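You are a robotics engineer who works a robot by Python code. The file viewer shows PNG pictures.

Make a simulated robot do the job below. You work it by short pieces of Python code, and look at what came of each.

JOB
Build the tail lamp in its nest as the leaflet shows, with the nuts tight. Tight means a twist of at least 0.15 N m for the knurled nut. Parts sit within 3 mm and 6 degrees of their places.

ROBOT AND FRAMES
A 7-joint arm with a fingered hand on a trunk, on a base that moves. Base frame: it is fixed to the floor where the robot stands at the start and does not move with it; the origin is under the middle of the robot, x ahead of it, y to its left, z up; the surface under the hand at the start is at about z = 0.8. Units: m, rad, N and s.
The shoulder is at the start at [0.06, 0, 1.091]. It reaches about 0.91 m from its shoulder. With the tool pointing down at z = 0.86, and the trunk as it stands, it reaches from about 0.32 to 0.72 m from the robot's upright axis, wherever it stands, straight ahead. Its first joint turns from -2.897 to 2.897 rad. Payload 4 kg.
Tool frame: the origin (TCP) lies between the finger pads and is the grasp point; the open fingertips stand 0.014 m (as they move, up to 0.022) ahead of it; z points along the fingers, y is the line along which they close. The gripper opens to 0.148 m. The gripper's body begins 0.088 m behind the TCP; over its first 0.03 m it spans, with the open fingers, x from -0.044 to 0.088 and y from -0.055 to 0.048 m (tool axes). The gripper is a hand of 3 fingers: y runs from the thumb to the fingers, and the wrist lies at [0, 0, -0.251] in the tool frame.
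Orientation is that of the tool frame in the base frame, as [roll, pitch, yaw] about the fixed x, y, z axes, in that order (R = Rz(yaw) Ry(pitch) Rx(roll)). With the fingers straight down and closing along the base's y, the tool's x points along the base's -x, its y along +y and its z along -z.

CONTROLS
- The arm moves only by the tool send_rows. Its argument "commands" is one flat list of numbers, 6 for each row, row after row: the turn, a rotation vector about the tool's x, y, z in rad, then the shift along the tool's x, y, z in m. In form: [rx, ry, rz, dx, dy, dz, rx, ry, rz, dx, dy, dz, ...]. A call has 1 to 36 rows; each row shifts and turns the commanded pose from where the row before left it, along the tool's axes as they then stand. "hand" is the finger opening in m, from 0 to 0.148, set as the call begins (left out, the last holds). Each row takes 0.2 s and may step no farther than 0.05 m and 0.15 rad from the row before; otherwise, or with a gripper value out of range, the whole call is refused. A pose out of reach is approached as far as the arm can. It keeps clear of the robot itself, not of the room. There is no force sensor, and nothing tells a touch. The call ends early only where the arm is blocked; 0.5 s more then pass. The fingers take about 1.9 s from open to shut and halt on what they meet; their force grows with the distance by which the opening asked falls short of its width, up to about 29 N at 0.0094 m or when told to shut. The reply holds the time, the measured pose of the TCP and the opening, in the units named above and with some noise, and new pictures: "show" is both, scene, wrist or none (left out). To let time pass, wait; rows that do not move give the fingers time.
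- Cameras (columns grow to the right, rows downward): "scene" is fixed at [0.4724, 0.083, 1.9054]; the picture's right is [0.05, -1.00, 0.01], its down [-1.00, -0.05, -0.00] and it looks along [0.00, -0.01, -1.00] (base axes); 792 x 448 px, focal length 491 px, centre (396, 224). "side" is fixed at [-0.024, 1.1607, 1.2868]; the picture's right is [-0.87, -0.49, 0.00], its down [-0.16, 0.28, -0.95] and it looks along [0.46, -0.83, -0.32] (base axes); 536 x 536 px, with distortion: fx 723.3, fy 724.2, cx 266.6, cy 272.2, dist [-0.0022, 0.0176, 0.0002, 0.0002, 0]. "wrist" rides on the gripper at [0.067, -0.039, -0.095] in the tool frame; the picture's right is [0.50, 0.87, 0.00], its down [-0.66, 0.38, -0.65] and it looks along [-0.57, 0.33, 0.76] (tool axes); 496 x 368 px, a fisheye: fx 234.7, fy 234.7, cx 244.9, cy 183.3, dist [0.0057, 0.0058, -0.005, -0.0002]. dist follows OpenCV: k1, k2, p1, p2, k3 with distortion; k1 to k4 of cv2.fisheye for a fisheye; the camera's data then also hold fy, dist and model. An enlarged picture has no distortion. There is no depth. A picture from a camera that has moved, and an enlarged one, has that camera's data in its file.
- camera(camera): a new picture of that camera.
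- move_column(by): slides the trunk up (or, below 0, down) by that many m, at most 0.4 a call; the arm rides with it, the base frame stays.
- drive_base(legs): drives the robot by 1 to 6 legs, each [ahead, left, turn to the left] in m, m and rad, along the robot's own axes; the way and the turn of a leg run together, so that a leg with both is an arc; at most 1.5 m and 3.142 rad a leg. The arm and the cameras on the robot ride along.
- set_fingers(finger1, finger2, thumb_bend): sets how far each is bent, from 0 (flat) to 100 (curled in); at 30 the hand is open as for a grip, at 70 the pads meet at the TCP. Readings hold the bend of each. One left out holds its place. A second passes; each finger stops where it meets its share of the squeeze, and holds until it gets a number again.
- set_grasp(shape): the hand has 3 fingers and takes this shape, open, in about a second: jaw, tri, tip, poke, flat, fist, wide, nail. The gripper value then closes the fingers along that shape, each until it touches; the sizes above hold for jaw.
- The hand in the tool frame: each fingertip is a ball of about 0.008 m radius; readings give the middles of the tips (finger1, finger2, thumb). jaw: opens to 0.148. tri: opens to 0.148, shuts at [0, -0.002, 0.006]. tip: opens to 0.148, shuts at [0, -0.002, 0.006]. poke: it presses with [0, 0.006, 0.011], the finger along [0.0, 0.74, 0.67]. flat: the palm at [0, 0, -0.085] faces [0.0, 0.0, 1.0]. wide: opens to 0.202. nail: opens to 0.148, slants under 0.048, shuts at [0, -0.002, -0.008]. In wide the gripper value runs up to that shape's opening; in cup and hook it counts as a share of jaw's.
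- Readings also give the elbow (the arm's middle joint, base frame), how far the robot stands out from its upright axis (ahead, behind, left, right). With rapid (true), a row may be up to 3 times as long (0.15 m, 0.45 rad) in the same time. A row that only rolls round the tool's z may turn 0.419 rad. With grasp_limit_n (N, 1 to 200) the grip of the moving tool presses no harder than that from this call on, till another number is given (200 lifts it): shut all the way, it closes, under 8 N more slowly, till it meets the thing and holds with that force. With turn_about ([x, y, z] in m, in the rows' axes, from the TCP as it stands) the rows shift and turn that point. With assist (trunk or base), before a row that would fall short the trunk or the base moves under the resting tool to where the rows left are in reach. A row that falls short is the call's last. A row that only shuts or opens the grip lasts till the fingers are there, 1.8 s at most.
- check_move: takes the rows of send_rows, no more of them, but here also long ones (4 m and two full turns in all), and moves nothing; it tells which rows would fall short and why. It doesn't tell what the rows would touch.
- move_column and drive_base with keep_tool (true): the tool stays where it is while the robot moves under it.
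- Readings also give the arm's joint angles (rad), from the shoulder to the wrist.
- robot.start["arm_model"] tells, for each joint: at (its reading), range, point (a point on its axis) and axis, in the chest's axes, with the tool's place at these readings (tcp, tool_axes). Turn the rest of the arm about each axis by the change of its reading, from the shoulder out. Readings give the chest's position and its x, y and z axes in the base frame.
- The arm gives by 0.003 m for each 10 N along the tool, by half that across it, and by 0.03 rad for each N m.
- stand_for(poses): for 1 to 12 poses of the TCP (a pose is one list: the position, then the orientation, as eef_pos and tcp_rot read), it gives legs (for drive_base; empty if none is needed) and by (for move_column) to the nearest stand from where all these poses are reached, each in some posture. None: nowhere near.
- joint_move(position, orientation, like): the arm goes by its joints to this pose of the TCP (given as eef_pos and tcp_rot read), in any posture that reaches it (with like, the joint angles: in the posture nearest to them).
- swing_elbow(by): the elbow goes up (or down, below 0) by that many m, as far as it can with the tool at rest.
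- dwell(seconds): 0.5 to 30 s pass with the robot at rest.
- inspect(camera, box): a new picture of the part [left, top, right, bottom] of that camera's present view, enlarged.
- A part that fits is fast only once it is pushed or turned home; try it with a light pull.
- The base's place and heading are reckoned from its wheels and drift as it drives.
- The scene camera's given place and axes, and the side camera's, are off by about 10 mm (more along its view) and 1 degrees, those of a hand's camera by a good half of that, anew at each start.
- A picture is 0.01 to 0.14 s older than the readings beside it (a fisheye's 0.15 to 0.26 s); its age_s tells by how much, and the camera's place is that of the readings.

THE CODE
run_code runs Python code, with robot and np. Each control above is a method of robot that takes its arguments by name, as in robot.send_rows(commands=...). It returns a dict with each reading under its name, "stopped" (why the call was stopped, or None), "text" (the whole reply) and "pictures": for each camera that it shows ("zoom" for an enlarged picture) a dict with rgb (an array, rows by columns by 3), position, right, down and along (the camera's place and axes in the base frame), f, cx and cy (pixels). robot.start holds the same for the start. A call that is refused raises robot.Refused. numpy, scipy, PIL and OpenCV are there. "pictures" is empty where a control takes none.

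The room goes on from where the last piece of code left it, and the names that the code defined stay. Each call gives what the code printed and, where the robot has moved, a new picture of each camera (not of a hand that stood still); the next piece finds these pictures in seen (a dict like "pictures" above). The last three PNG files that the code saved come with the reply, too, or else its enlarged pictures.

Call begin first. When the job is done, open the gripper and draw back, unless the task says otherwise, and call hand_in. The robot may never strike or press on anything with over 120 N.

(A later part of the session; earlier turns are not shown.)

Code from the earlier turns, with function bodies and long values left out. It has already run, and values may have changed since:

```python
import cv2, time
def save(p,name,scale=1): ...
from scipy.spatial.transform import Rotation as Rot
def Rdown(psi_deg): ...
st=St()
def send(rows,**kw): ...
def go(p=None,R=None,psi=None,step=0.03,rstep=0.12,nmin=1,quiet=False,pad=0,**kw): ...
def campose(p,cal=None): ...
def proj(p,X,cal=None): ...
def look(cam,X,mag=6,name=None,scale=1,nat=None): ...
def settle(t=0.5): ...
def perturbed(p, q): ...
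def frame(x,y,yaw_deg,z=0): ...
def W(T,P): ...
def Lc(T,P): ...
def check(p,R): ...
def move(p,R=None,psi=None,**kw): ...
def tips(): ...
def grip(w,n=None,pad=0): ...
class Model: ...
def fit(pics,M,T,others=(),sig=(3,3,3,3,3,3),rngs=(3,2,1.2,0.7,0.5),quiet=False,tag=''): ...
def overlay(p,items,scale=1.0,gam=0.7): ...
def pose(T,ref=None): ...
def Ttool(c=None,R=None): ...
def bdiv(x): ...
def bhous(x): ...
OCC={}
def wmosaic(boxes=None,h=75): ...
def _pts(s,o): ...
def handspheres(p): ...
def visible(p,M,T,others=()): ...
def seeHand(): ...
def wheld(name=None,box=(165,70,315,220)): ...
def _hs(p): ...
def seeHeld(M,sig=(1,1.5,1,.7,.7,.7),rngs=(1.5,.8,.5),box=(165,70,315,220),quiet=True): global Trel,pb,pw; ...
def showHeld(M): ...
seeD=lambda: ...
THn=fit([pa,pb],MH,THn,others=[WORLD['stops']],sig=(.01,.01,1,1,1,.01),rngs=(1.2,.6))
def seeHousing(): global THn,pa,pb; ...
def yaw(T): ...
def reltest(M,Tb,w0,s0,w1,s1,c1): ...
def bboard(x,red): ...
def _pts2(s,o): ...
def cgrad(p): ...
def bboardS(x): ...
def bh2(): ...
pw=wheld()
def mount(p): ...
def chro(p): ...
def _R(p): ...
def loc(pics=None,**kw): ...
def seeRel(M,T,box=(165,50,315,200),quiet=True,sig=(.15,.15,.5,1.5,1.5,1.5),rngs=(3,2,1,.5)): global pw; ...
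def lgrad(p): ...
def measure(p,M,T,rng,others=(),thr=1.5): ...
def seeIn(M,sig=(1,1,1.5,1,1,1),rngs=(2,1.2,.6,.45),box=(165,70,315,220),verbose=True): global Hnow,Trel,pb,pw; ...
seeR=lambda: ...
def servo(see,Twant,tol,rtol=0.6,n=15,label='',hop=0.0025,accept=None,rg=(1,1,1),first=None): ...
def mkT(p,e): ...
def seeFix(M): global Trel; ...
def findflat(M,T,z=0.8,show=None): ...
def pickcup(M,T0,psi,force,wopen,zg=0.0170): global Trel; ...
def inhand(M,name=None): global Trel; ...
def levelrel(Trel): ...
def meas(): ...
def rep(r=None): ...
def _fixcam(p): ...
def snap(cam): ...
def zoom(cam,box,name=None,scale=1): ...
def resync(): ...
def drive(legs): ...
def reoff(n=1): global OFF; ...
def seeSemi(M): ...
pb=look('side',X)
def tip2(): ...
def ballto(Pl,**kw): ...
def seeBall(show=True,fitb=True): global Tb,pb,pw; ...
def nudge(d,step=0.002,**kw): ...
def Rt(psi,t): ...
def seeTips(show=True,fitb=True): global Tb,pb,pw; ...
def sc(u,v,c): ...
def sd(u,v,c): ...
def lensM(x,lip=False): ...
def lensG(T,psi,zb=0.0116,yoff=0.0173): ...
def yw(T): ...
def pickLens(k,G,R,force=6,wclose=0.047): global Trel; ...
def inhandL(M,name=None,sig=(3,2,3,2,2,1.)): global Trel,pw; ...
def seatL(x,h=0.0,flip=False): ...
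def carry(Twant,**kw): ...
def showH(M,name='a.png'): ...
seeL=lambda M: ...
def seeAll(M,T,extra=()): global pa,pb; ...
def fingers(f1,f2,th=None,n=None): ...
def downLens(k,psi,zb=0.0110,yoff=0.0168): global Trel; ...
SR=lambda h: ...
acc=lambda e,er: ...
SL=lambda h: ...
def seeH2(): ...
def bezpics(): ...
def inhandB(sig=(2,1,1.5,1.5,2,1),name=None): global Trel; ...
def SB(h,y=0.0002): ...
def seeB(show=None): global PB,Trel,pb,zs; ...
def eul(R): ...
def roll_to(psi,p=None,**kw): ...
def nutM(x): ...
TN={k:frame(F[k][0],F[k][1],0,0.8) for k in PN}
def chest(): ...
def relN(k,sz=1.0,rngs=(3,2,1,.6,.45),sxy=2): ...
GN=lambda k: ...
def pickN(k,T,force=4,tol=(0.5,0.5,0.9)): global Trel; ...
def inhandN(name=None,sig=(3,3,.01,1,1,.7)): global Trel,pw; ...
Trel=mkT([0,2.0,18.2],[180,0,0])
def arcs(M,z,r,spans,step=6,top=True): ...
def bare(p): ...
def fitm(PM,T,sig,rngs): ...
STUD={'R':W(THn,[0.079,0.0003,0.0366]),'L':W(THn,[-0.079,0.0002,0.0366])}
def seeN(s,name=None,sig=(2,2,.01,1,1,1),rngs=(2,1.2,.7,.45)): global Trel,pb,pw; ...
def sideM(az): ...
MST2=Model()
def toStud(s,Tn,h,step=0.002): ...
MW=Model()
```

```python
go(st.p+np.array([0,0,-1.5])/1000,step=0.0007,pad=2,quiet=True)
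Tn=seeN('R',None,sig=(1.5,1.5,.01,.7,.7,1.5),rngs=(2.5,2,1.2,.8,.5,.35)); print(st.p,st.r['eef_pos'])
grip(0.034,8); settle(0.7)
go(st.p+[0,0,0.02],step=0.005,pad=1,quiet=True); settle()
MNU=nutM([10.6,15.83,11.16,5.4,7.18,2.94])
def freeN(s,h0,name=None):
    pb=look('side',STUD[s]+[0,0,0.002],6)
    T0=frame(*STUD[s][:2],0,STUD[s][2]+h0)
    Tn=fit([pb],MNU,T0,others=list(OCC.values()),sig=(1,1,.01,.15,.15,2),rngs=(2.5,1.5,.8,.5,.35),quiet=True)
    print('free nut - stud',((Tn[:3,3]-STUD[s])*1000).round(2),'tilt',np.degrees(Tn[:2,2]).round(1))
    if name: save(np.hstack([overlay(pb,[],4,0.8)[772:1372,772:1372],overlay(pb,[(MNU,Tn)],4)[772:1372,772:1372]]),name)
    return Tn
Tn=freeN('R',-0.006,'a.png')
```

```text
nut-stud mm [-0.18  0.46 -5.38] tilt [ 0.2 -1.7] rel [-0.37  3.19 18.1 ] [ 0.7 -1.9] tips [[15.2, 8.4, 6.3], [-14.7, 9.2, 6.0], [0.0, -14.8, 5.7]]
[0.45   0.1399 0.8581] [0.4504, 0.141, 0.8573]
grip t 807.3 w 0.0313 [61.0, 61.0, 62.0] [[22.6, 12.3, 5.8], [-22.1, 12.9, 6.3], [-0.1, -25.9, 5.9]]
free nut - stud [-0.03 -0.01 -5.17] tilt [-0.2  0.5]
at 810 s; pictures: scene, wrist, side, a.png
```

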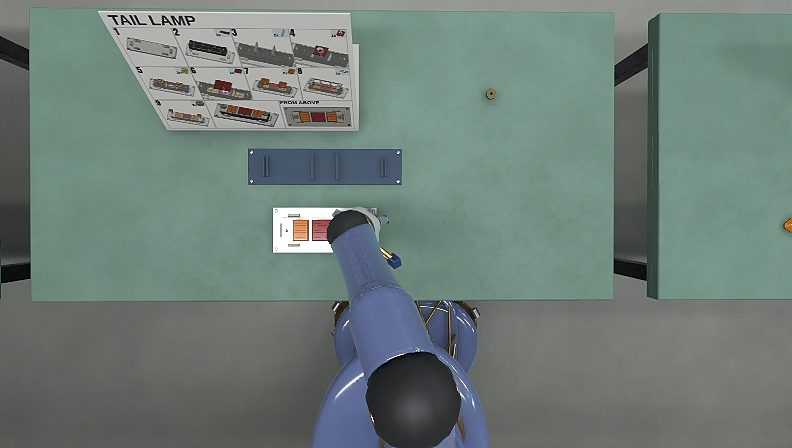

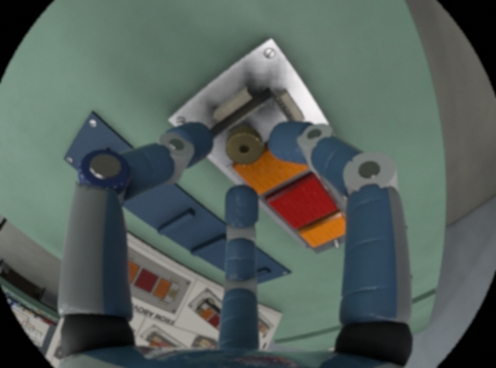

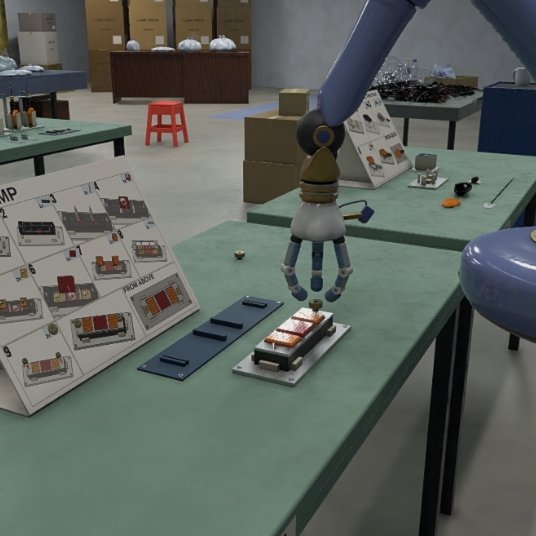

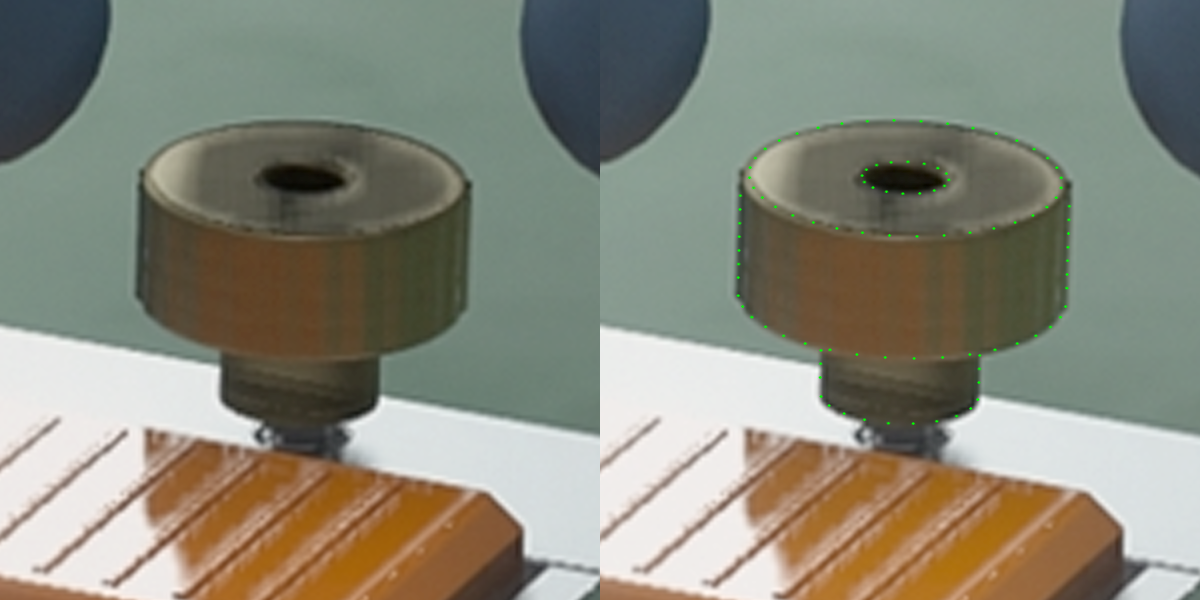

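```python
def roll(dpsi,rate=0.3,pad=0,**kw):
    # clockwise from above = psi falls = positive turn about the tool's z
    a=-np.radians(dpsi); n=int(np.ceil(abs(a)/rate)); rows=[[0,0,a/n,0,0,0]]*n+[[0]*6]*pad
    for i in range(0,len(rows),36):
        r=send(rows[i:i+36],**kw)
        if r['stopped']: print('STOPPED',r['text']); resync(); raise RuntimeError('stopped')
    st.R=st.R@Rot.from_rotvec([0,0,a]).as_matrix(); st.Rd=st.R; st.psi+=dpsi
def twist():
    t=np.array(st.r['fingertips'])*1000; c=t.mean(0); v=t-c; a=np.degrees(np.arctan2(v[:,1],v[:,0]))-[30,150,-90]
    return 'twist %.1f r %.1f c %s'%(a.mean(),np.hypot(v[:,0],v[:,1]).mean(),c.round(1))
def centre(s,zb,tol=0.6,n=4):
    Tw=Ttool(np.array([STUD[s][0],STUD[s][1],0.808+zb+0.006]),Rdown(st.psi))
    T,ok=servo(seeH2,Tw,[tol,tol,0.6],rtol=1.0,n=n,rg=(1,1,0),hop=0); return T
st.psi=25
move(np.array([STUD['R'][0],STUD['R'][1],0.866]),psi=25,step=0.006,quiet=True)
roll(75,pad=1); move(np.array([STUD['R'][0],STUD['R'][1],0.858]),psi=100,step=0.003,pad=2); print(st.r['joint angles'])
centre('R',0.044)
grip(0.0,5); settle(); print(twist())
go(st.p+[0,0,-0.0008],quiet=True)
for i in range(3):
    roll(-100,rate=0.25); print(st.psi,twist(),(np.array(st.r['eef_pos'])-st.p).round(4)*1000,st.r['joint angles'])
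grip(0.033,8); settle(0.5)
go(st.p+[0,0,0.015],step=0.005,quiet=True); roll(105,pad=1); settle()
Tn=freeN('R',-0.0058,'a.png')
```

```text
t 813.3 pos [0.4503 0.1431 0.8575] psi 99.90 err mm [ 0.   0.8 -0.5] rot err [-0.08  0.14 -0.1 ] w 0.0314 
[0.031, 0.733, 0.476, 2.042, -0.665, 0.525, -2.386]
 0 e mm [ 0.46 -1.53  0.44] deg [0.2  0.27 0.08] 
 1 e mm [-0.85  0.13  0.6 ] deg [0.12 0.34 0.06] 
 2 e mm [-0.38  0.12 -0.1 ] deg [ 0.22 -0.11  0.09] OK
grip t 817.9 w 0.0137 [65.0, 65.0, 67.0] [[13.2, 8.9, 6.8], [-13.8, 8.5, 5.8], [-0.1, -15.8, 6.7]]
twist 0.7 r 16.0 c [-0.2  0.5  6.4]
0 twist -1.4 r 16.2 c [0.3 0.2 6.2] [-0.4  0.7 -1.6] [-0.305, 0.667, 0.068, 2.047, -0.094, 0.433, -1.126]
-100 twist 1.6 r 16.4 c [ 0.  -0.2  6.2] [-0.6  0.4 -1.9] [-0.625, 0.691, -0.312, 2.051, 0.466, 0.468, 0.136]
-200 twist -0.5 r 16.6 c [0.9 0.1 6.3] [-0.1  0.3 -1.6] [-0.948, 0.819, -0.717, 2.051, 0.953, 0.642, 1.489]
grip t 825.5 w 0.0339 [61.0, 61.0, 61.0] [[22.2, 12.4, 5.7], [-20.9, 12.2, 6.3], [0.4, -24.6, 6.3]]
free nut - stud [-0.17 -0.07 -5.62] tilt [-0.3  0.4]
at 830 s; pictures: scene, wrist, side, a.png
```

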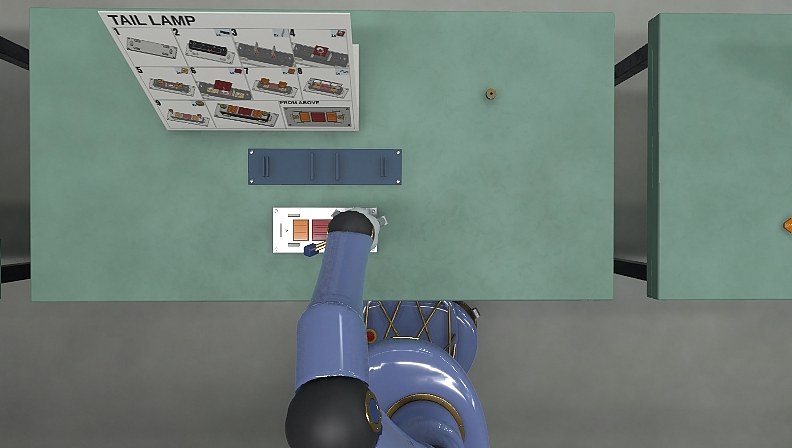

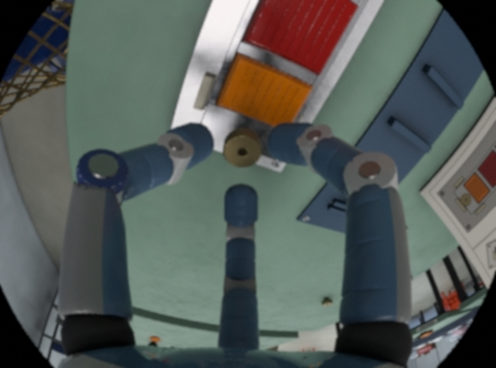

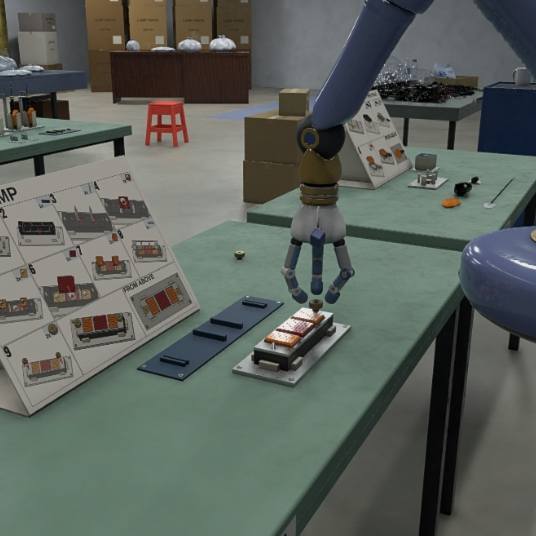

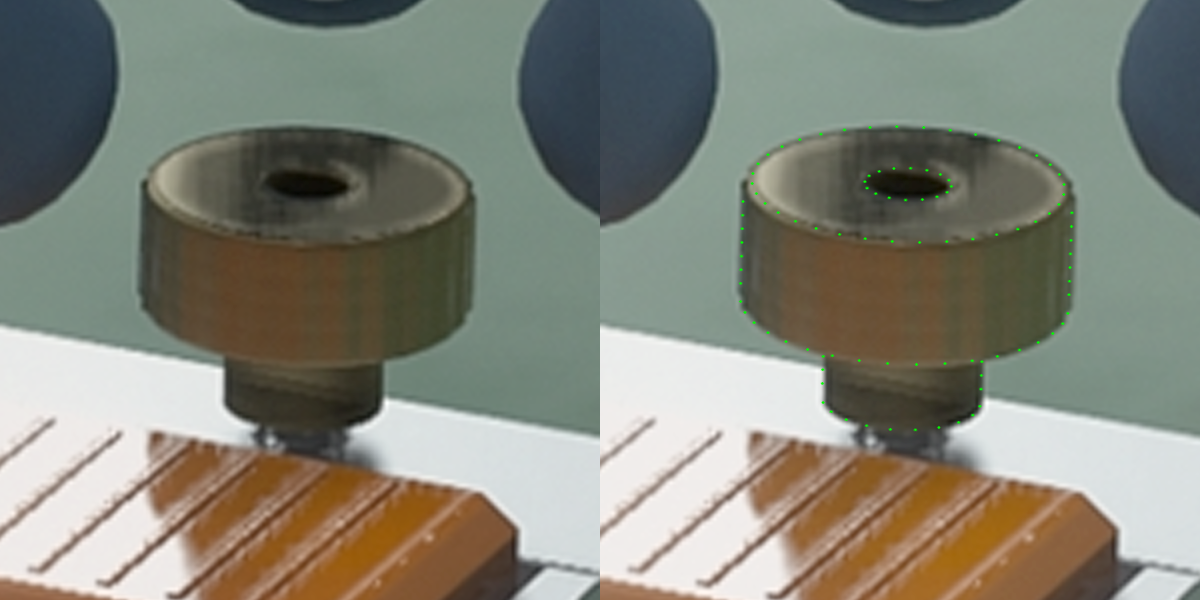

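```python
def stroke(s,zb,force=5,deg=300,name=None,h0=None,psi0=100,vpsi=-95):
    global Tn
    roll(psi0-st.psi,rate=0.35,pad=1)
    move(np.array([STUD[s][0],STUD[s][1],0.808+zb+0.006+0.0003])+COR,psi=psi0,step=0.004,pad=2,quiet=True)
    centre(s,zb,tol=0.8,n=3); COR[:]=0.5*COR+0.5*(st.p-np.array([STUD[s][0],STUD[s][1],0.808+zb+0.0063]))
    grip(0.0,force); settle(); print(twist())
    n=int(round(deg/60))
    for i in range(n):
        roll(-deg/n,rate=0.21); print('  ',round(st.psi),twist(),((np.array(st.r['eef_pos'])-st.p)*1000).round(1))
    grip(0.033,8); settle(0.5)
    go(st.p+[0,0,0.015],step=0.005,quiet=True); roll(vpsi-st.psi,rate=0.35,pad=1); settle()
    Tn=freeN(s,Tn[2,3]-STUD[s][2]-0.0005,name)
COR=np.zeros(3)
for i in range(3):
    stroke('R',0.0438-0.0003*i,name='a.png')
```

```text
0 e mm [-0.24 -0.35  0.43] deg [0.15 0.07 0.3 ] OK
grip t 835.1 w 0.0193 [65.0, 66.0, 65.0] [[15.5, 9.2, 5.8], [-13.3, 8.4, 5.7], [0.1, -17.2, 5.3]]
twist 0.3 r 17.2 c [ 1.  -0.1  5.9]
   40 twist 0.1 r 16.9 c [ 0.7 -0.3  6.2] [-1.1  1.6 -1.9]
   -20 twist 0.0 r 16.9 c [ 0.7 -0.3  6.4] [-1.   2.2  0.3]
   -80 twist 0.2 r 16.6 c [0.8 0.1 6. ] [-1.1  0.1 -0.4]
   -140 twist -0.1 r 16.6 c [0.7 0.  6.3] [-1.1  0.1 -0.6]
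   -200 twist -1.0 r 16.4 c [0.4 0.2 6.1] [-0.4 -0.4 -0.7]
grip t 844.2 w 0.0322 [61.0, 61.0, 61.0] [[21.3, 11.8, 6.3], [-20.8, 11.5, 5.6], [-0.4, -24.0, 5.9]]
free nut - stud [-0.14 -0.06 -6.34] tilt [-0.2  0.6]
 0 e mm [ 0.14 -0.45  0.03] deg [0.25 0.05 0.09] OK
grip t 853.6 w 0.0152 [65.0, 65.0, 65.0] [[15.3, 9.1, 7.0], [-14.3, 7.7, 6.7], [0.5, -15.8, 6.5]]
twist 1.4 r 16.6 c [0.5 0.3 6.7]
   40 twist -0.1 r 16.5 c [ 0.4 -0.3  5.9] [-0.9 -0.  -0.7]
   -20 twist 0.8 r 16.3 c [ 0.1 -0.2  5.8] [-0.3  0.6 -0.6]
   -80 twist 0.8 r 16.3 c [ 0.1 -0.2  5.8] [-0.8 -0.2 -0.7]
   -140 twist 0.8 r 16.3 c [ 0.1 -0.1  6.6] [-0.6 -0.3 -0.3]
   -200 twist 2.2 r 16.5 c [ 0.7 -0.1  6.4] [-1.7 -0.2  0. ]
grip t 862.8 w 0.0326 [61.0, 61.0, 61.0] [[21.9, 12.0, 6.4], [-21.4, 13.3, 6.1], [0.0, -24.5, 6.4]]
free nut - stud [ 0.01  0.01 -7.2 ] tilt [-0.1  0.6]
 0 e mm [ 0.3  -1.19 -0.58] deg [0.29 0.51 0.42] 
 1 e mm [ 0.18 -0.24 -0.12] deg [-0.09 -0.03  0.46] OK
grip t 873.1 w 0.0163 [65.0, 65.0, 66.0] [[13.8, 7.6, 6.4], [-15.2, 7.7, 5.7], [-0.3, -15.6, 5.7]]
twist 0.4 r 16.1 c [-0.6 -0.1  5.9]
   40 twist -0.3 r 15.9 c [ 0.2 -0.5  6. ] [-0.5  0.8  0.4]
   -20 twist -0.1 r 16.7 c [-0.4 -0.6  5.2] [-1.   1.   0.5]
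   -80 twist -0.5 r 16.6 c [-0.5 -0.6  5.5] [-1.9  0.2 -1.1]
   -140 twist -1.9 r 16.7 c [-0.2 -0.9  5.8] [-1.8  0.2 -1.1]
   -200 twist 0.4 r 17.2 c [-0.3 -0.3  6.5] [-0.2  2.1 -0.4]
grip t 881.9 w 0.0326 [61.0, 61.0, 61.0] [[21.1, 11.8, 5.6], [-21.0, 11.4, 5.9], [-0.1, -24.8, 5.6]]
free nut - stud [-0.27 -0.13 -7.96] tilt [-1.5 -0.1]
at 886 s; pictures: scene, wrist, side, a.png
```

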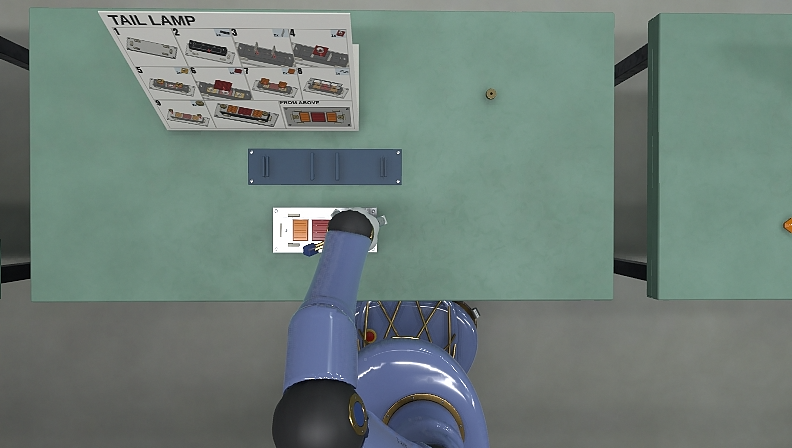

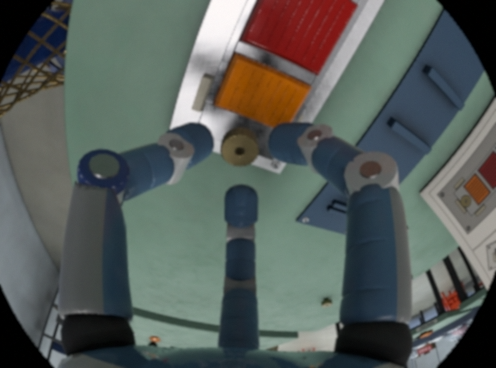

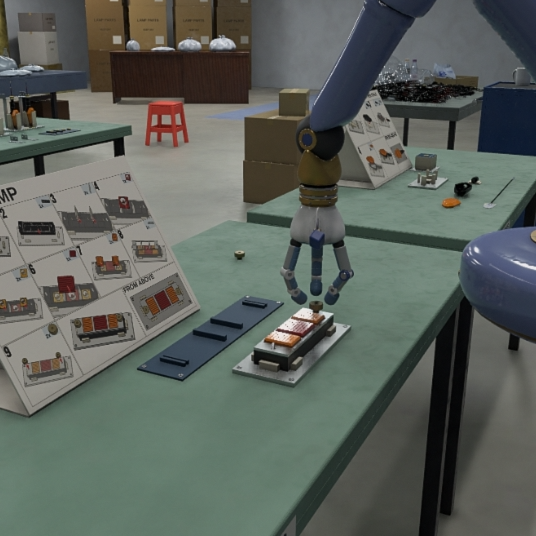

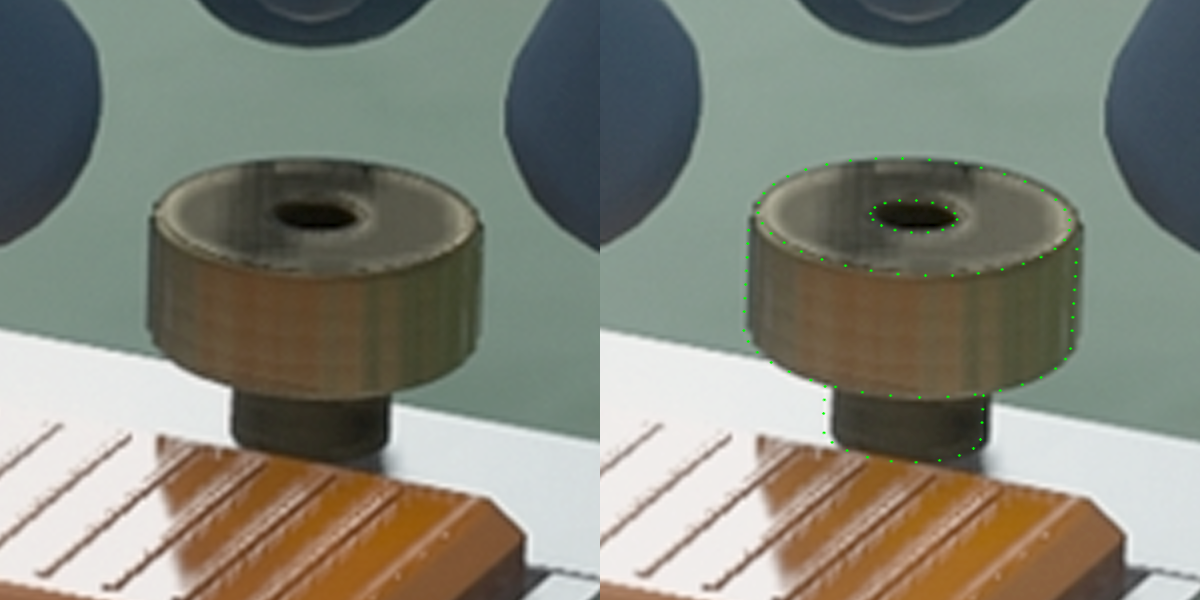

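```python
MWF=Model(); MWF.circle(0,0,15.83,10.6,n=48); MWF.circle(0,0,15.83,3.4,n=24); MWF.circle(0,0,15.4,2.85,n=24)
def freeN(s,h0,name=None):
    global pw,pb
    T=seeHand(); T0=frame(*STUD[s][:2],0,STUD[s][2]+h0)
    pb=look('side',STUD[s]+[0,0,0.002],6); pw=perturbed(look('wrist',W(T0,[0,0,0.012]),6),st.q)
    MSF=nutM([10.6,15.83,11.16,5.4,7.18,2.94]); 
    Tn=fitm([(pw,MWF),(pb,MSF)],T0,(.3,.3,.01,.8,.8,1),(1.5,1,.6,.4))
    print('free nut - stud',((Tn[:3,3]-STUD[s])*1000).round(2),'tilt',np.degrees(Tn[:2,2]).round(1))
    STUD[s][:2]=Tn[:2,3]
    if name: save(np.hstack([cv2.resize(overlay(pw,[(MWF,Tn)],1.6),(600,600)),overlay(pb,[(MSF,Tn)],4)[772:1372,772:1372]]),name)
    return Tn
Tn=freeN('R',-0.008,'a.png')
def polar(p,T,z=15.3,r=(9.5,12.5),n=720):
    a=np.radians(np.arange(n)*360/n); rr=np.linspace(r[0],r[1],40)
    P=np.stack([np.outer(rr,np.cos(a)),np.outer(rr,np.sin(a)),np.full((40,n),z)],-1)/1000
    uv=(proj(p,W(T,P))-0.5).astype(np.float32); return cv2.remap(p['rgb'],uv[...,0],uv[...,1],cv2.INTER_CUBIC)
im=polar(pw,Tn); save(im,'b.png',2.5)
g=im.astype(float).mean(-1); a=np.radians(np.arange(720)/2)
for N in (16,18,20,22,24,26,28,30,32): print(N,np.abs((g[16:26].mean(0)*np.exp(-1j*N*a)).mean()).round(2),end='; ')
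```

```text
free nut - stud [-0.72 -0.3  -7.98] tilt [-0.   0.2]
16 0.18; 18 0.28; 20 0.36; 22 1.28; 24 3.96; 26 1.63; 28 0.55; 30 0.84; 32 0.69;
at 886 s; pictures: a.png, b.png
```

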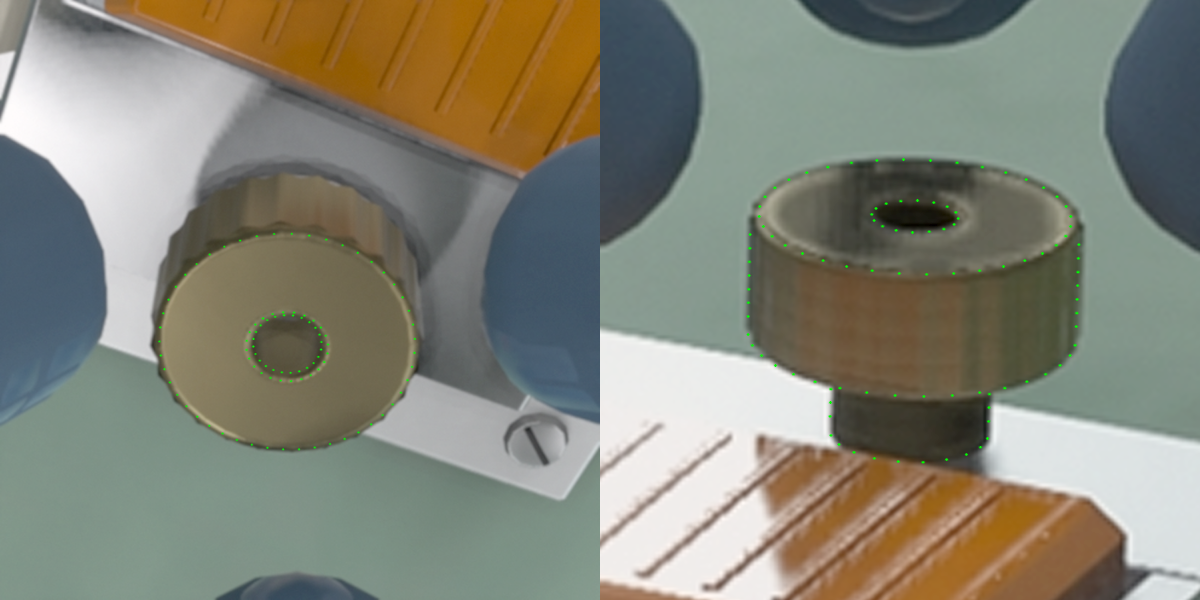

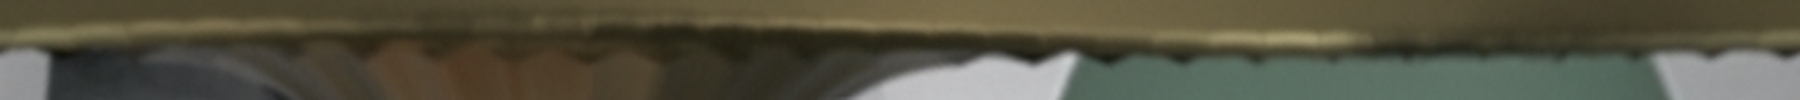

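```python
def knurl():
    global Trel,pw
    pw=bare(zoom('wrist',(203,118,286,201))); Tt=Ttool(*pw['tcp'])
    Tq=fitm([(pw,MW)],Tt@Trel,(.1,.1,.01,1.5,1.5,.3),(2,1.2,.7,.4)); Trel=np.linalg.inv(Tt)@Tq
    g=polar(pw,Tq).astype(float).mean(-1)[17:25].mean(0); deg=np.arange(720)/2
    from scipy.ndimage import uniform_filter1d
    g=g-uniform_filter1d(g,30,mode='wrap'); k=((deg>122)&(deg<182))|((deg>238)&(deg<298))
    z=(-g[k]*np.exp(1j*24*np.radians(deg[k]))).mean()
    return 'knurl %.1f (%.1f) c %s'%(np.degrees(np.angle(z))/24,abs(z),(Trel[:3,3]*1000).round(1))
def engage(s,zb,psi0,force):
    global Trel
    roll(psi0-st.psi,rate=0.35,pad=1)
    move(np.array([STUD[s][0],STUD[s][1],0.808+zb+0.006+0.0003])+COR,psi=psi0,step=0.004,pad=2,quiet=True)
    T=centre(s,zb,tol=0.7,n=4); COR[:]=0.5*COR+0.5*(st.p-np.array([STUD[s][0],STUD[s][1],0.808+zb+0.0063]))
    Trel=mkT(Lc(T,Tn[:3,3])*1000,[180,0,0])
    grip(0.0,force); settle(1.0); print(twist(),knurl())
engage('R',0.0427,100,6)
for i in range(12):
    roll(-25,rate=0.15); settle(0.5); print('  ',round(st.psi),twist(),knurl())
    if abs(float(twist().split()[1]))>6: break
save(pw,'a.png',1.5)
```

```text
0 e mm [-0.57  0.09 -0.04] deg [0.28 0.16 0.24] OK
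grip t 891.8 w 0.0175 [65.0, 66.0, 66.0] [[14.7, 9.6, 5.8], [-13.8, 8.0, 5.8], [0.4, -15.8, 6.3]]
twist 1.6 r 16.4 c [0.4 0.6 6. ] knurl 4.7 (0.3) c [-0.2  0.6 20.3]
   75 twist 0.3 r 16.4 c [0.6 0.3 6.1] knurl 6.1 (4.4) c [-0.3  0.9 20.2]
   50 twist 0.6 r 16.2 c [0.4 0.2 6. ] knurl -6.6 (0.6) c [-0.2  0.  20.3]
   25 twist -0.5 r 16.3 c [0.8 0.2 5.8] knurl 6.4 (1.9) c [-0.2  0.1 20.4]
   0 twist -0.5 r 16.3 c [0.8 0.2 5.8] knurl -6.8 (3.1) c [-0.3  0.1 20.4]
   -25 twist -0.6 r 16.4 c [0.7 0.2 6. ] knurl 4.8 (2.5) c [-0.6 -0.3 20.3]
   -50 twist -0.6 r 16.4 c [0.7 0.2 6. ] knurl 7.4 (2.4) c [-0.5 -0.3 20.2]
   -75 twist -0.6 r 16.4 c [0.7 0.2 6. ] knurl -7.2 (4.1) c [-0.6 -0.1 20.2]
   -100 twist -0.6 r 16.4 c [0.7 0.2 6. ] knurl -6.5 (3.8) c [-0.2  0.  20. ]
   -125 twist 0.6 r 16.8 c [0.2 0.1 5.7] knurl -2.0 (4.4) c [-0.3 -0.4 20. ]
   -150 twist 0.8 r 16.1 c [ 0.5 -0.3  5.4] knurl -6.9 (3.1) c [ 1.3  1.  19.8]
   -175 twist -2.0 r 15.8 c [0.7 0.5 5.8] knurl -2.3 (3.6) c [ 1.4  1.5 19.7]
   -200 twist -1.8 r 16.0 c [0.8 0.2 5.7] knurl -1.8 (4.4) c [ 1.4  1.9 19.6]
at 910 s; pictures: scene, wrist, side, a.png
```

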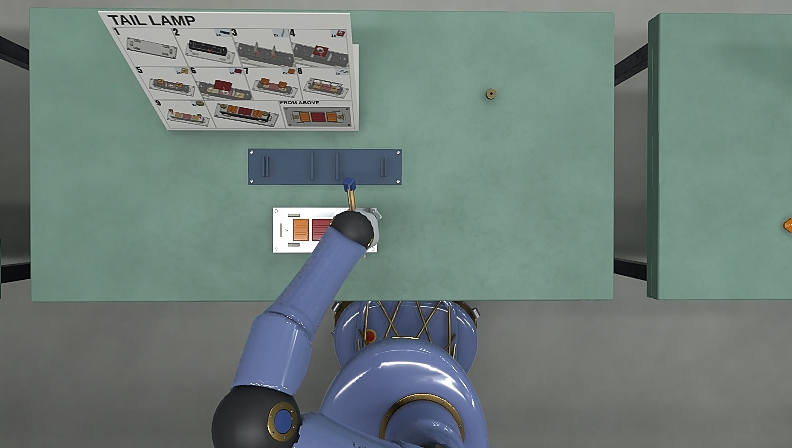

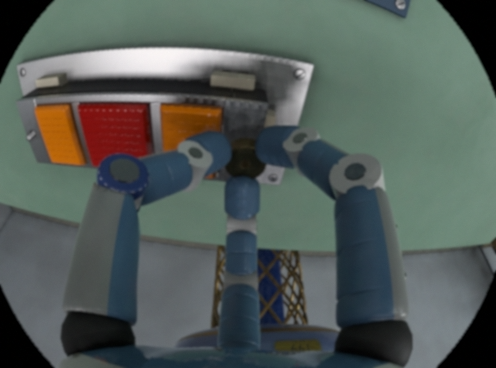

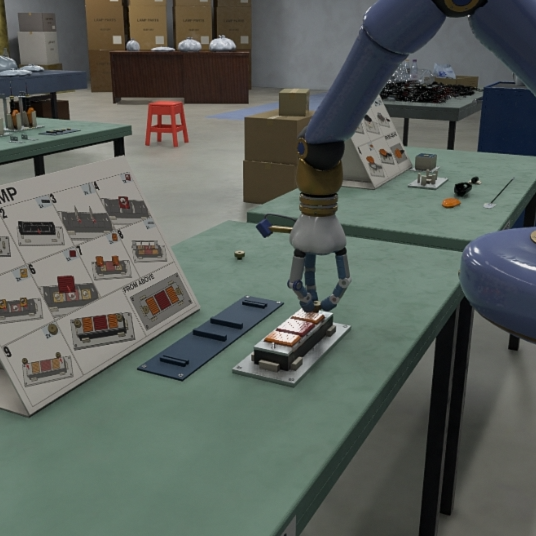

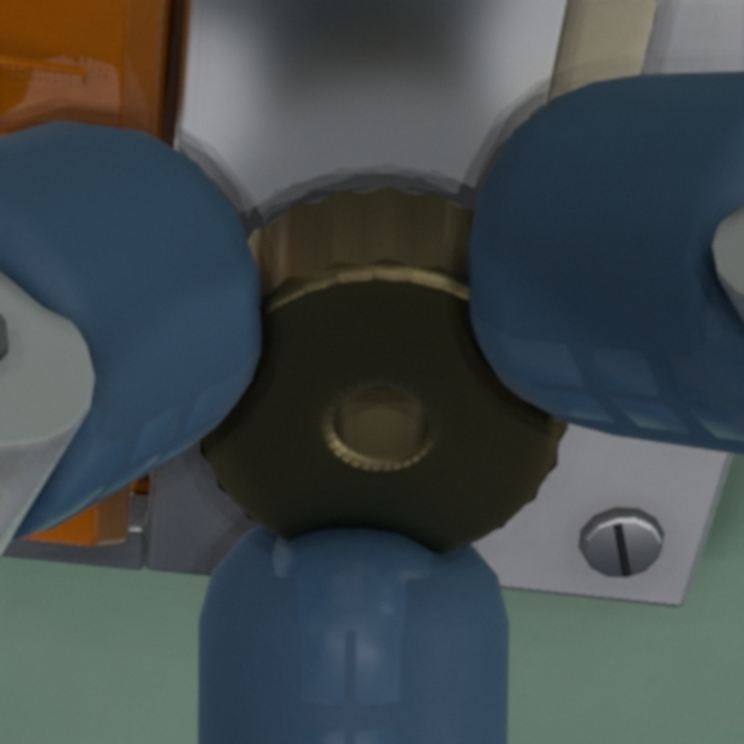

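```python
def letgo(s,name=None,vpsi=-95):
    global Tn
    grip(0.033,10); settle(0.5)
    go(st.p+[0,0,0.015],step=0.005,quiet=True); roll(vpsi-st.psi,rate=0.35,pad=1); settle()
    Tn=freeN(s,Tn[2,3]-STUD[s][2],name)
    g=polar(pw,Tn).astype(float).mean(-1)[17:25].mean(0); deg=np.arange(720)/2
    from scipy.ndimage import uniform_filter1d
    g=g-uniform_filter1d(g,30,mode='wrap'); o=Lc(Tn,campose(pw)[0]); az=np.degrees(np.arctan2(o[1],o[0])); k=abs((deg-az)%360-180)<80
    z=(-g[k]*np.exp(1j*24*np.radians(deg[k]))).mean(); print('world knurl phase %.1f (%.1f)'%(np.degrees(np.angle(z))/24+yw(Tn),abs(z)))
letgo('R','a.png')
```

```text
grip t 911.8 w 0.0339 [61.0, 61.0, 60.0] [[21.1, 12.4, 6.0], [-20.9, 13.3, 6.1], [0.5, -25.8, 5.7]]
free nut - stud [ 0.77 -0.59 -8.47] tilt [0.  0.2]
world knurl phase -5.8 (4.3)
at 915 s; pictures: scene, wrist, side, a.png
```

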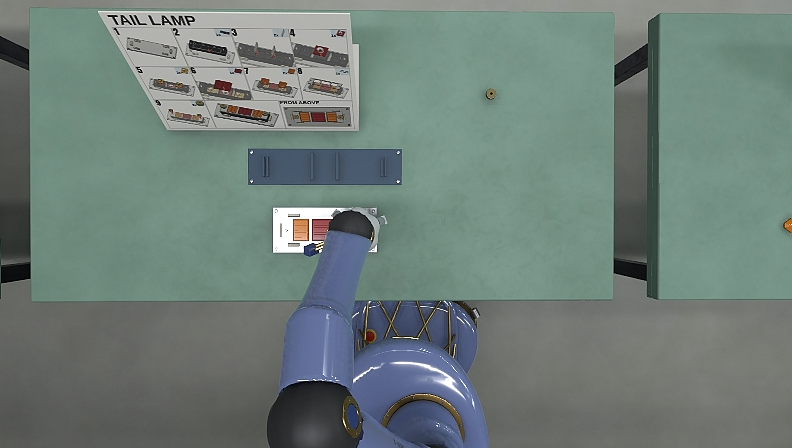

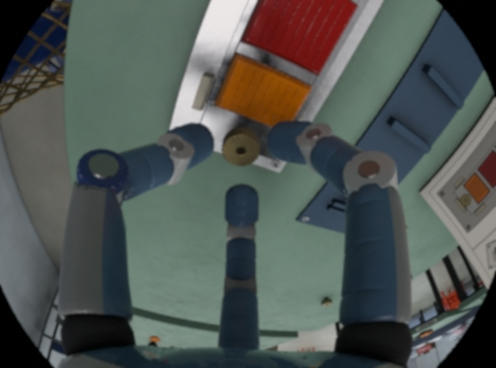

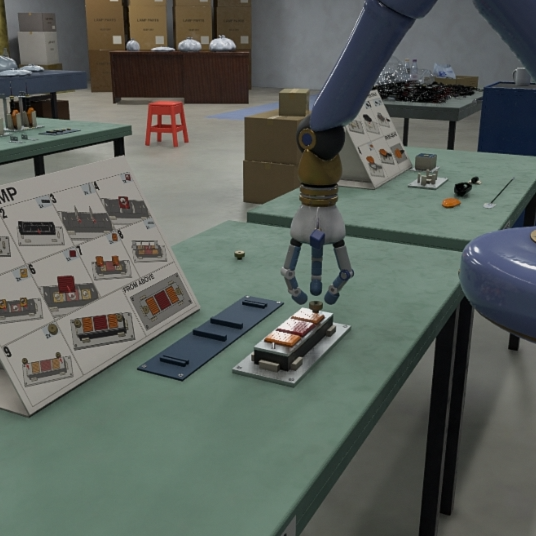

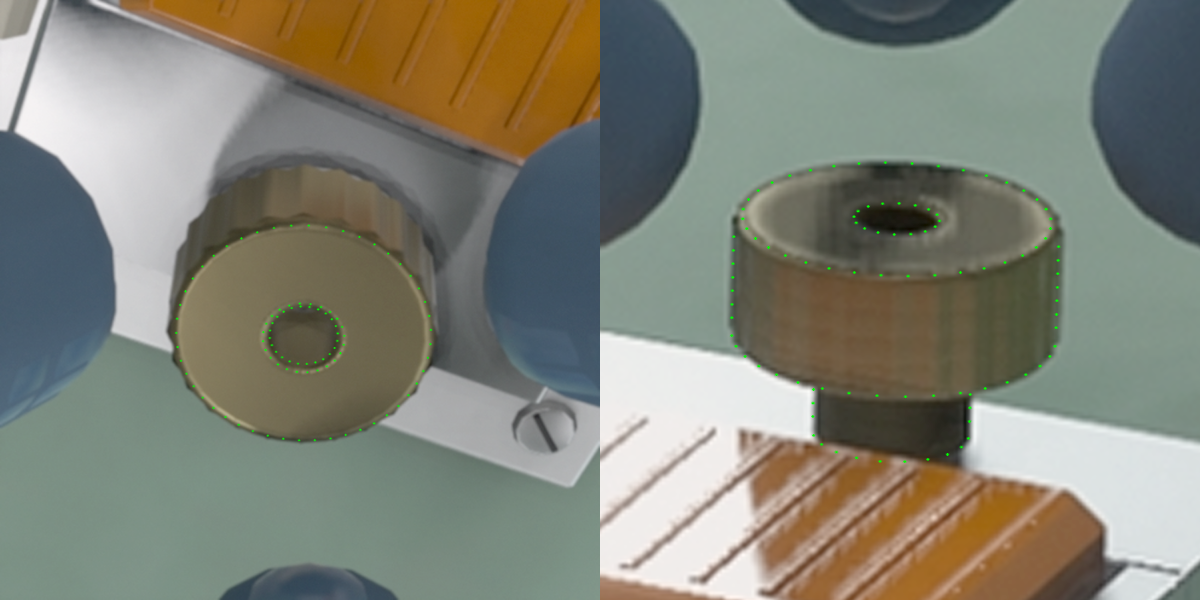

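```python
TNR=Tn.copy()
go(st.p+[0,0,0.03],quiet=True)
move(np.array([0.58,-0.05,0.90]),psi=-90,quiet=True); st.psi=-90
settle(); OCC['nutR']=(MNU,TNR); seeHousing()
r=drive([[0.085,-0.03,0]]); assert not r['stopped']
print(check(GN('n2'),Rdown(-90)))
PN2=(look('scene',TN['n2'][:3,3]),look('side',TN['n2'][:3,3]+[0,0,0.01]))
print(pose(fit(PN2[1:],MNU,TN['n2'],sig=(.01,.01,.01,1,1,.01),rngs=(1.5,1,.5))))
move(GN('n2')+[0,0,0.06],psi=-90,step=0.02,quiet=True,hand=0.034,grasp_limit_n=20)
move(GN('n2')+[0,0,0.025],step=0.01,pad=2); settle(); print(chest(),st.r['joint angles'])
T=relN('n2',rngs=(6,4,2,1,.5),sxy=4); print((T[:3,3]-GN('n2'))*1000)
s=look('side',TN['n2'][:3,3]+[0,0,0.02])
save(np.hstack([overlay(pw,[(MNU,st.Ta)],1.2)[:595,:595],overlay(s,[(MNU,TN['n2'])],1.2)[24:619,24:619]]),'a.png')
```

```text
housing mm [-0.75  0.12 -0.  ] deg [ 0.   -0.    0.35]
None [0.091, -0.0307, -0.008] [0.0944, -0.0307, 1.146] [0.662, -0.0812, 0.8985]
every row is in reach
fingertips at the last pose, as now bent (base frame): [[0.777, -0.111, 0.811], [0.778, -0.153, 0.811], [0.741, -0.132, 0.811]]
 fit n 101 med 0.09 d deg [-0.  0.  0.] mm [0.08 0.01 0.  ] sd [0.01 0.01 0.01] [0.09 0.12 0.01]
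mm [ 764.75 -131.93  800.  ] deg [-0.  0. -0.]
t 924.2 pos [ 0.7647 -0.1324  0.843 ] psi -90.27 err mm [ 0.  -0.5  0.5] rot err [-0.11  0.09 -0.27] w 0.0327 
1.1466 [-0.049, 1.237, -0.471, 0.949, 0.513, 1.054, -0.391]
[ 2.5179  0.0994 23.8936]
at 925 s; pictures: scene, wrist, side, a.png
```

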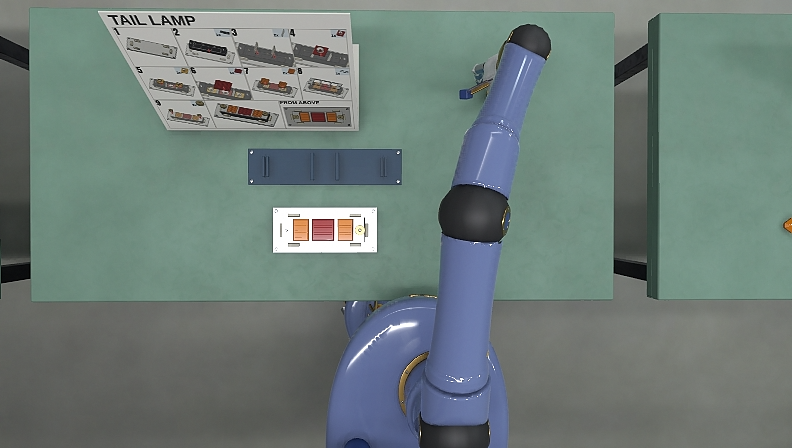

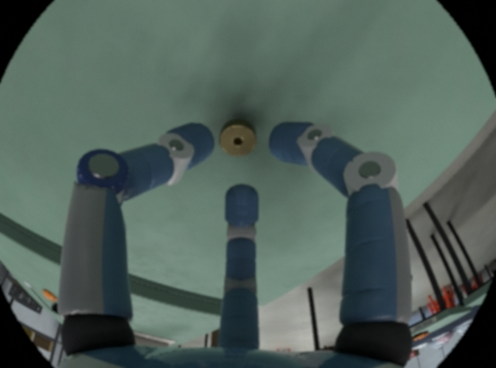

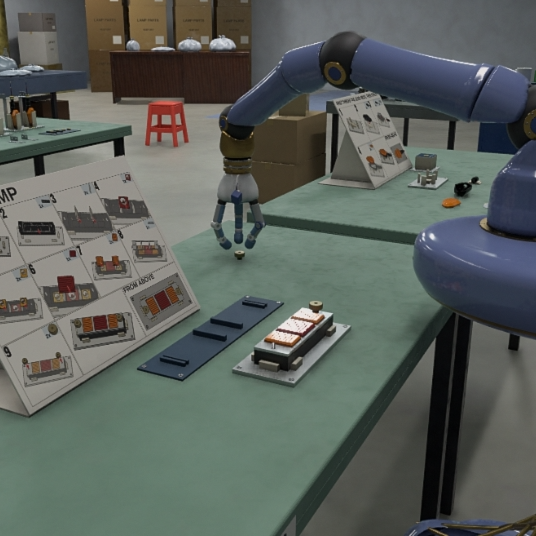

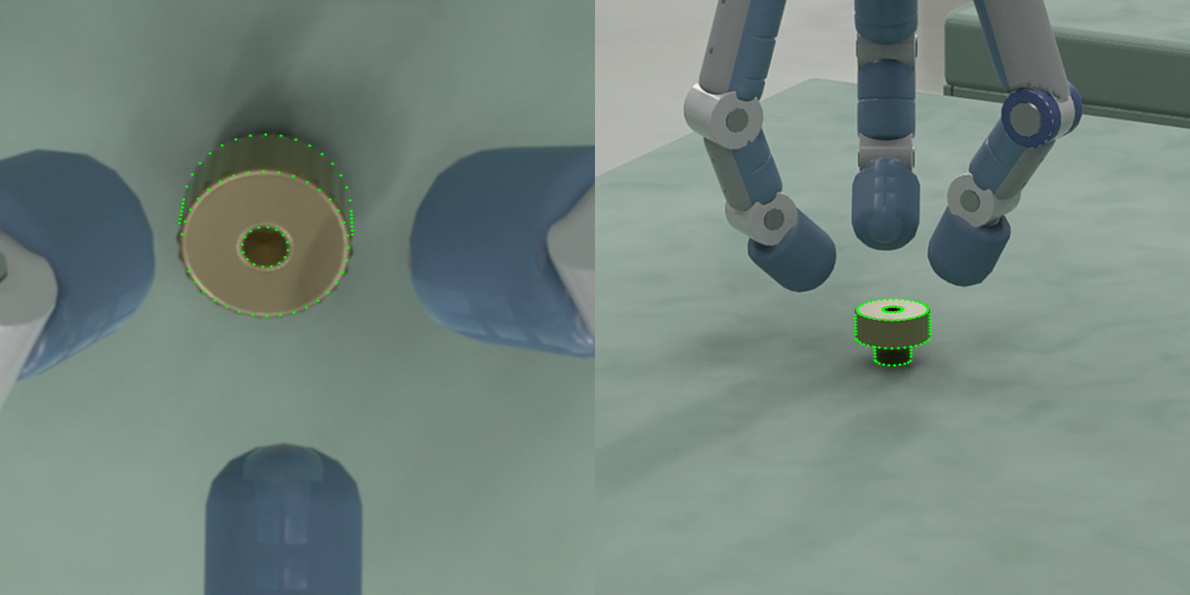

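```python
pickN('n2',T)
go(st.p+[0,0,0.006],step=0.002,pad=1); settle()
Trel=mkT([0,1.5,18.0],[180,0,0]); print(knurl(),tips())
s=look('side',st.p-[0,0,0.01])
save(np.hstack([overlay(pw,[(MW,Ttool(*pw['tcp'])@Trel)],1.2)[:595,:595],overlay(s,[],3)[506:1101,506:1101]]),'a.png')
```

```text
read z 0.8189 1.1466
 0 e mm [ 0.21  0.39 -0.36] deg [ 0.08 -0.07 -0.26] OK
before mm [-0.19 -0.36 17.87] deg [-179.93    0.08   90.26]
grip t 928.2 w 0.0182 [66.0, 66.0, 65.0] [[14.0, 7.3, 5.1], [-14.4, 8.7, 5.3], [-0.2, -17.1, 5.7]]
0.0186 [66.0, 66.0, 65.0] [[13.2, 8.0, 4.7], [-14.4, 8.7, 5.3], [-0.2, -17.1, 5.7]]
t 930.1 pos [ 0.7636 -0.1314  0.8264] psi -89.70 err mm [1.4 0.7 1.5] rot err [-0.28  0.07  0.07] w 0.0187 
knurl -6.5 (2.3) c [-0.9  0.2 17.8] [[14.5, 8.8, 5.2], [-14.4, 8.7, 5.3], [-0.2, -17.1, 5.7]]
at 931 s; pictures: scene, wrist, side, a.png
```

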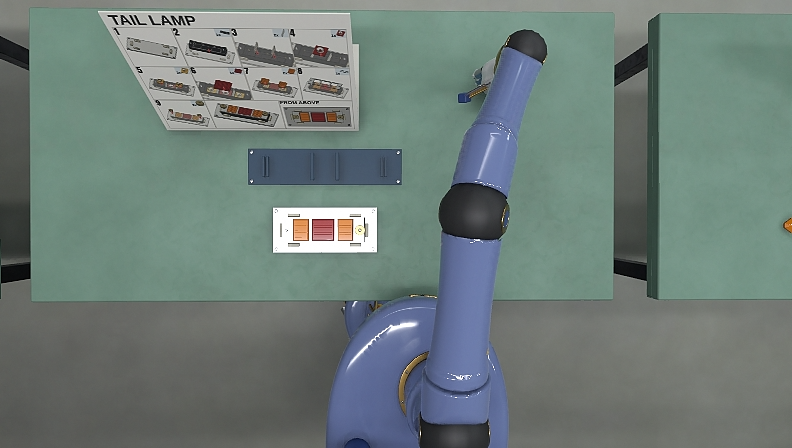

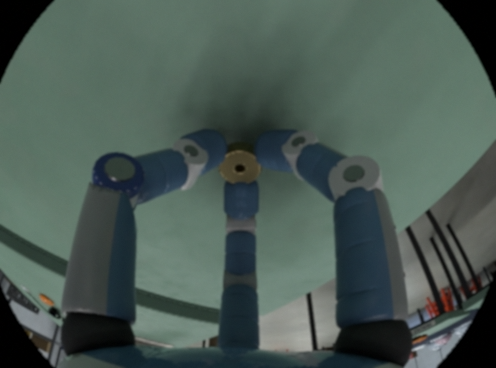

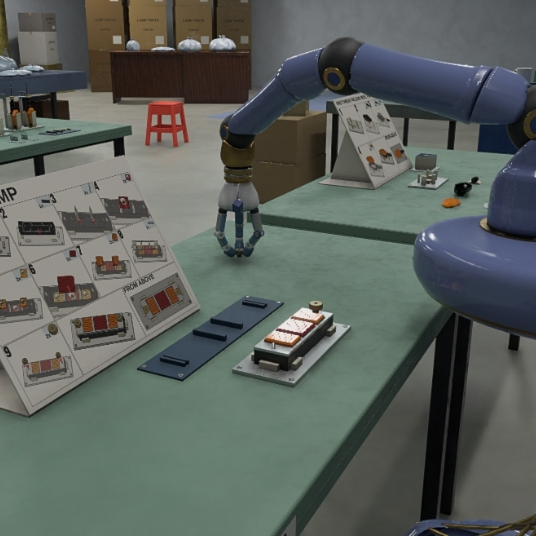

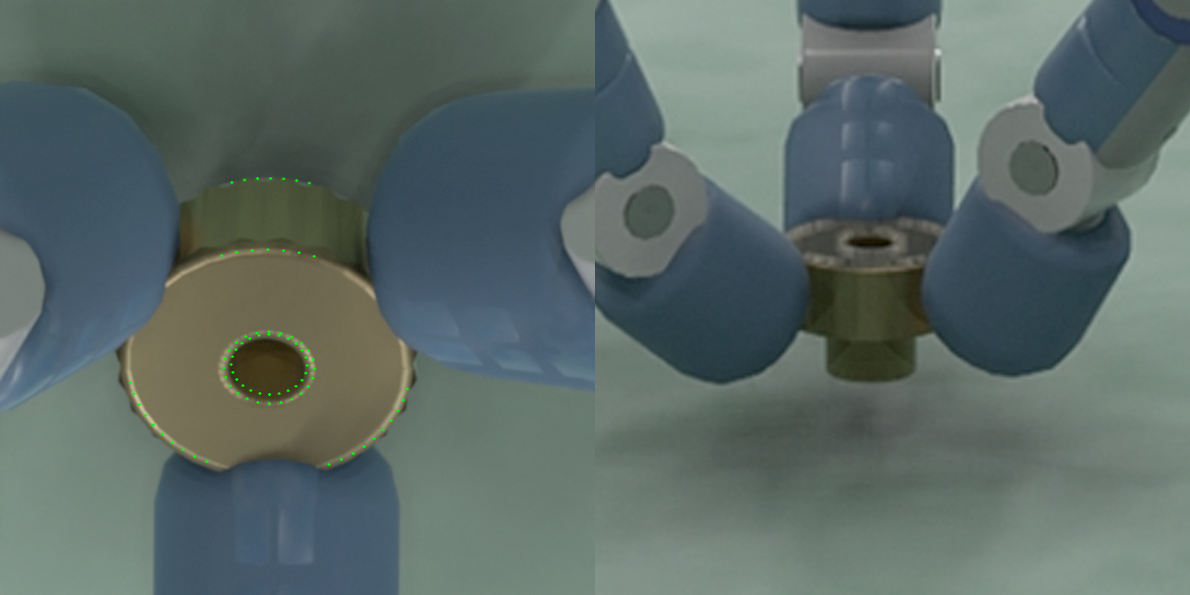

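```python
go(st.p+[0,0,0.04],step=0.01,quiet=True)
move(np.array([0.65,-0.02,0.895]),psi=-90,step=0.02,quiet=True)
drive([[-0.085,0.03,0]]); print(tips())
STUD['L']=W(THn,[-0.079,0.0002,0.0366])
move(np.array([0.50,0.26,0.895]),psi=-92,step=0.02,quiet=True)
move(STUD['L']+[0,0,0.045],step=0.02,quiet=True); move(STUD['L']+[0,0,0.018+0.012],psi=-92,step=0.005,pad=2); st.psi=-92
settle(); loc(wmosaic(),rngs=(5,3,1.5,.6),quiet=False)
Tn=seeN('L'); Tn=seeN('L','a.png')
Ts=fit([pw,pb],MST2,frame(*STUD['L'][:2],0,STUD['L'][2]),sig=(.01,.01,.01,.8,.8,.3),rngs=(1.2,.8,.5,.3)); print((Ts[:3,3]-STUD['L'])*1000)
save(np.hstack([overlay(pw,[(MST2,Ts)],1.2)[:595,:595],overlay(pb,[(MST2,Ts)],3)[506:1101,506:1101]]),'b.png')
```

```text
None [0.0134, -0.001, -0.01] [0.0106, 0.0014, 1.1465] [0.5665, 0.0105, 0.8951]
[[13.7, 8.1, 5.3], [-14.4, 8.7, 5.3], [-0.2, -17.1, 5.7]]
t 941.5 pos [0.441  0.3016 0.8749] psi -91.82 err mm [-0.8  1.3  0.3] rot err [-0.05  0.15  0.18] w 0.0183 
loc n 613 med 0.14 [0.05 0.02 0.11] [-1.04  0.34 -1.08]
   nut-stud mm [ 1.03 -0.5  11.11] tilt [-0.2  0.3] rel [-1.47  0.62 18.11] [ 0.3 -0.3] tips [[13.4, 8.9, 6.2], [-14.9, 7.7, 5.4], [-0.7, -16.5, 5.9]]
   nut-stud mm [ 1.05 -0.55 11.1 ] tilt [-0.2  0.4] rel [-1.53  0.65 18.15] [ 0.4 -0.3] tips [[13.4, 8.9, 6.2], [-14.9, 7.7, 5.4], [-0.7, -16.5, 5.9]]
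 fit n 42 med 0.03 d deg [ 0. -0.  0.] mm [ 0.75 -1.03  0.03] sd [0.01 0.01 0.01] [0.1  0.17 0.12]
[ 0.7485 -1.0322  0.0324]
at 943 s; pictures: scene, wrist, side, a.png, b.png
```

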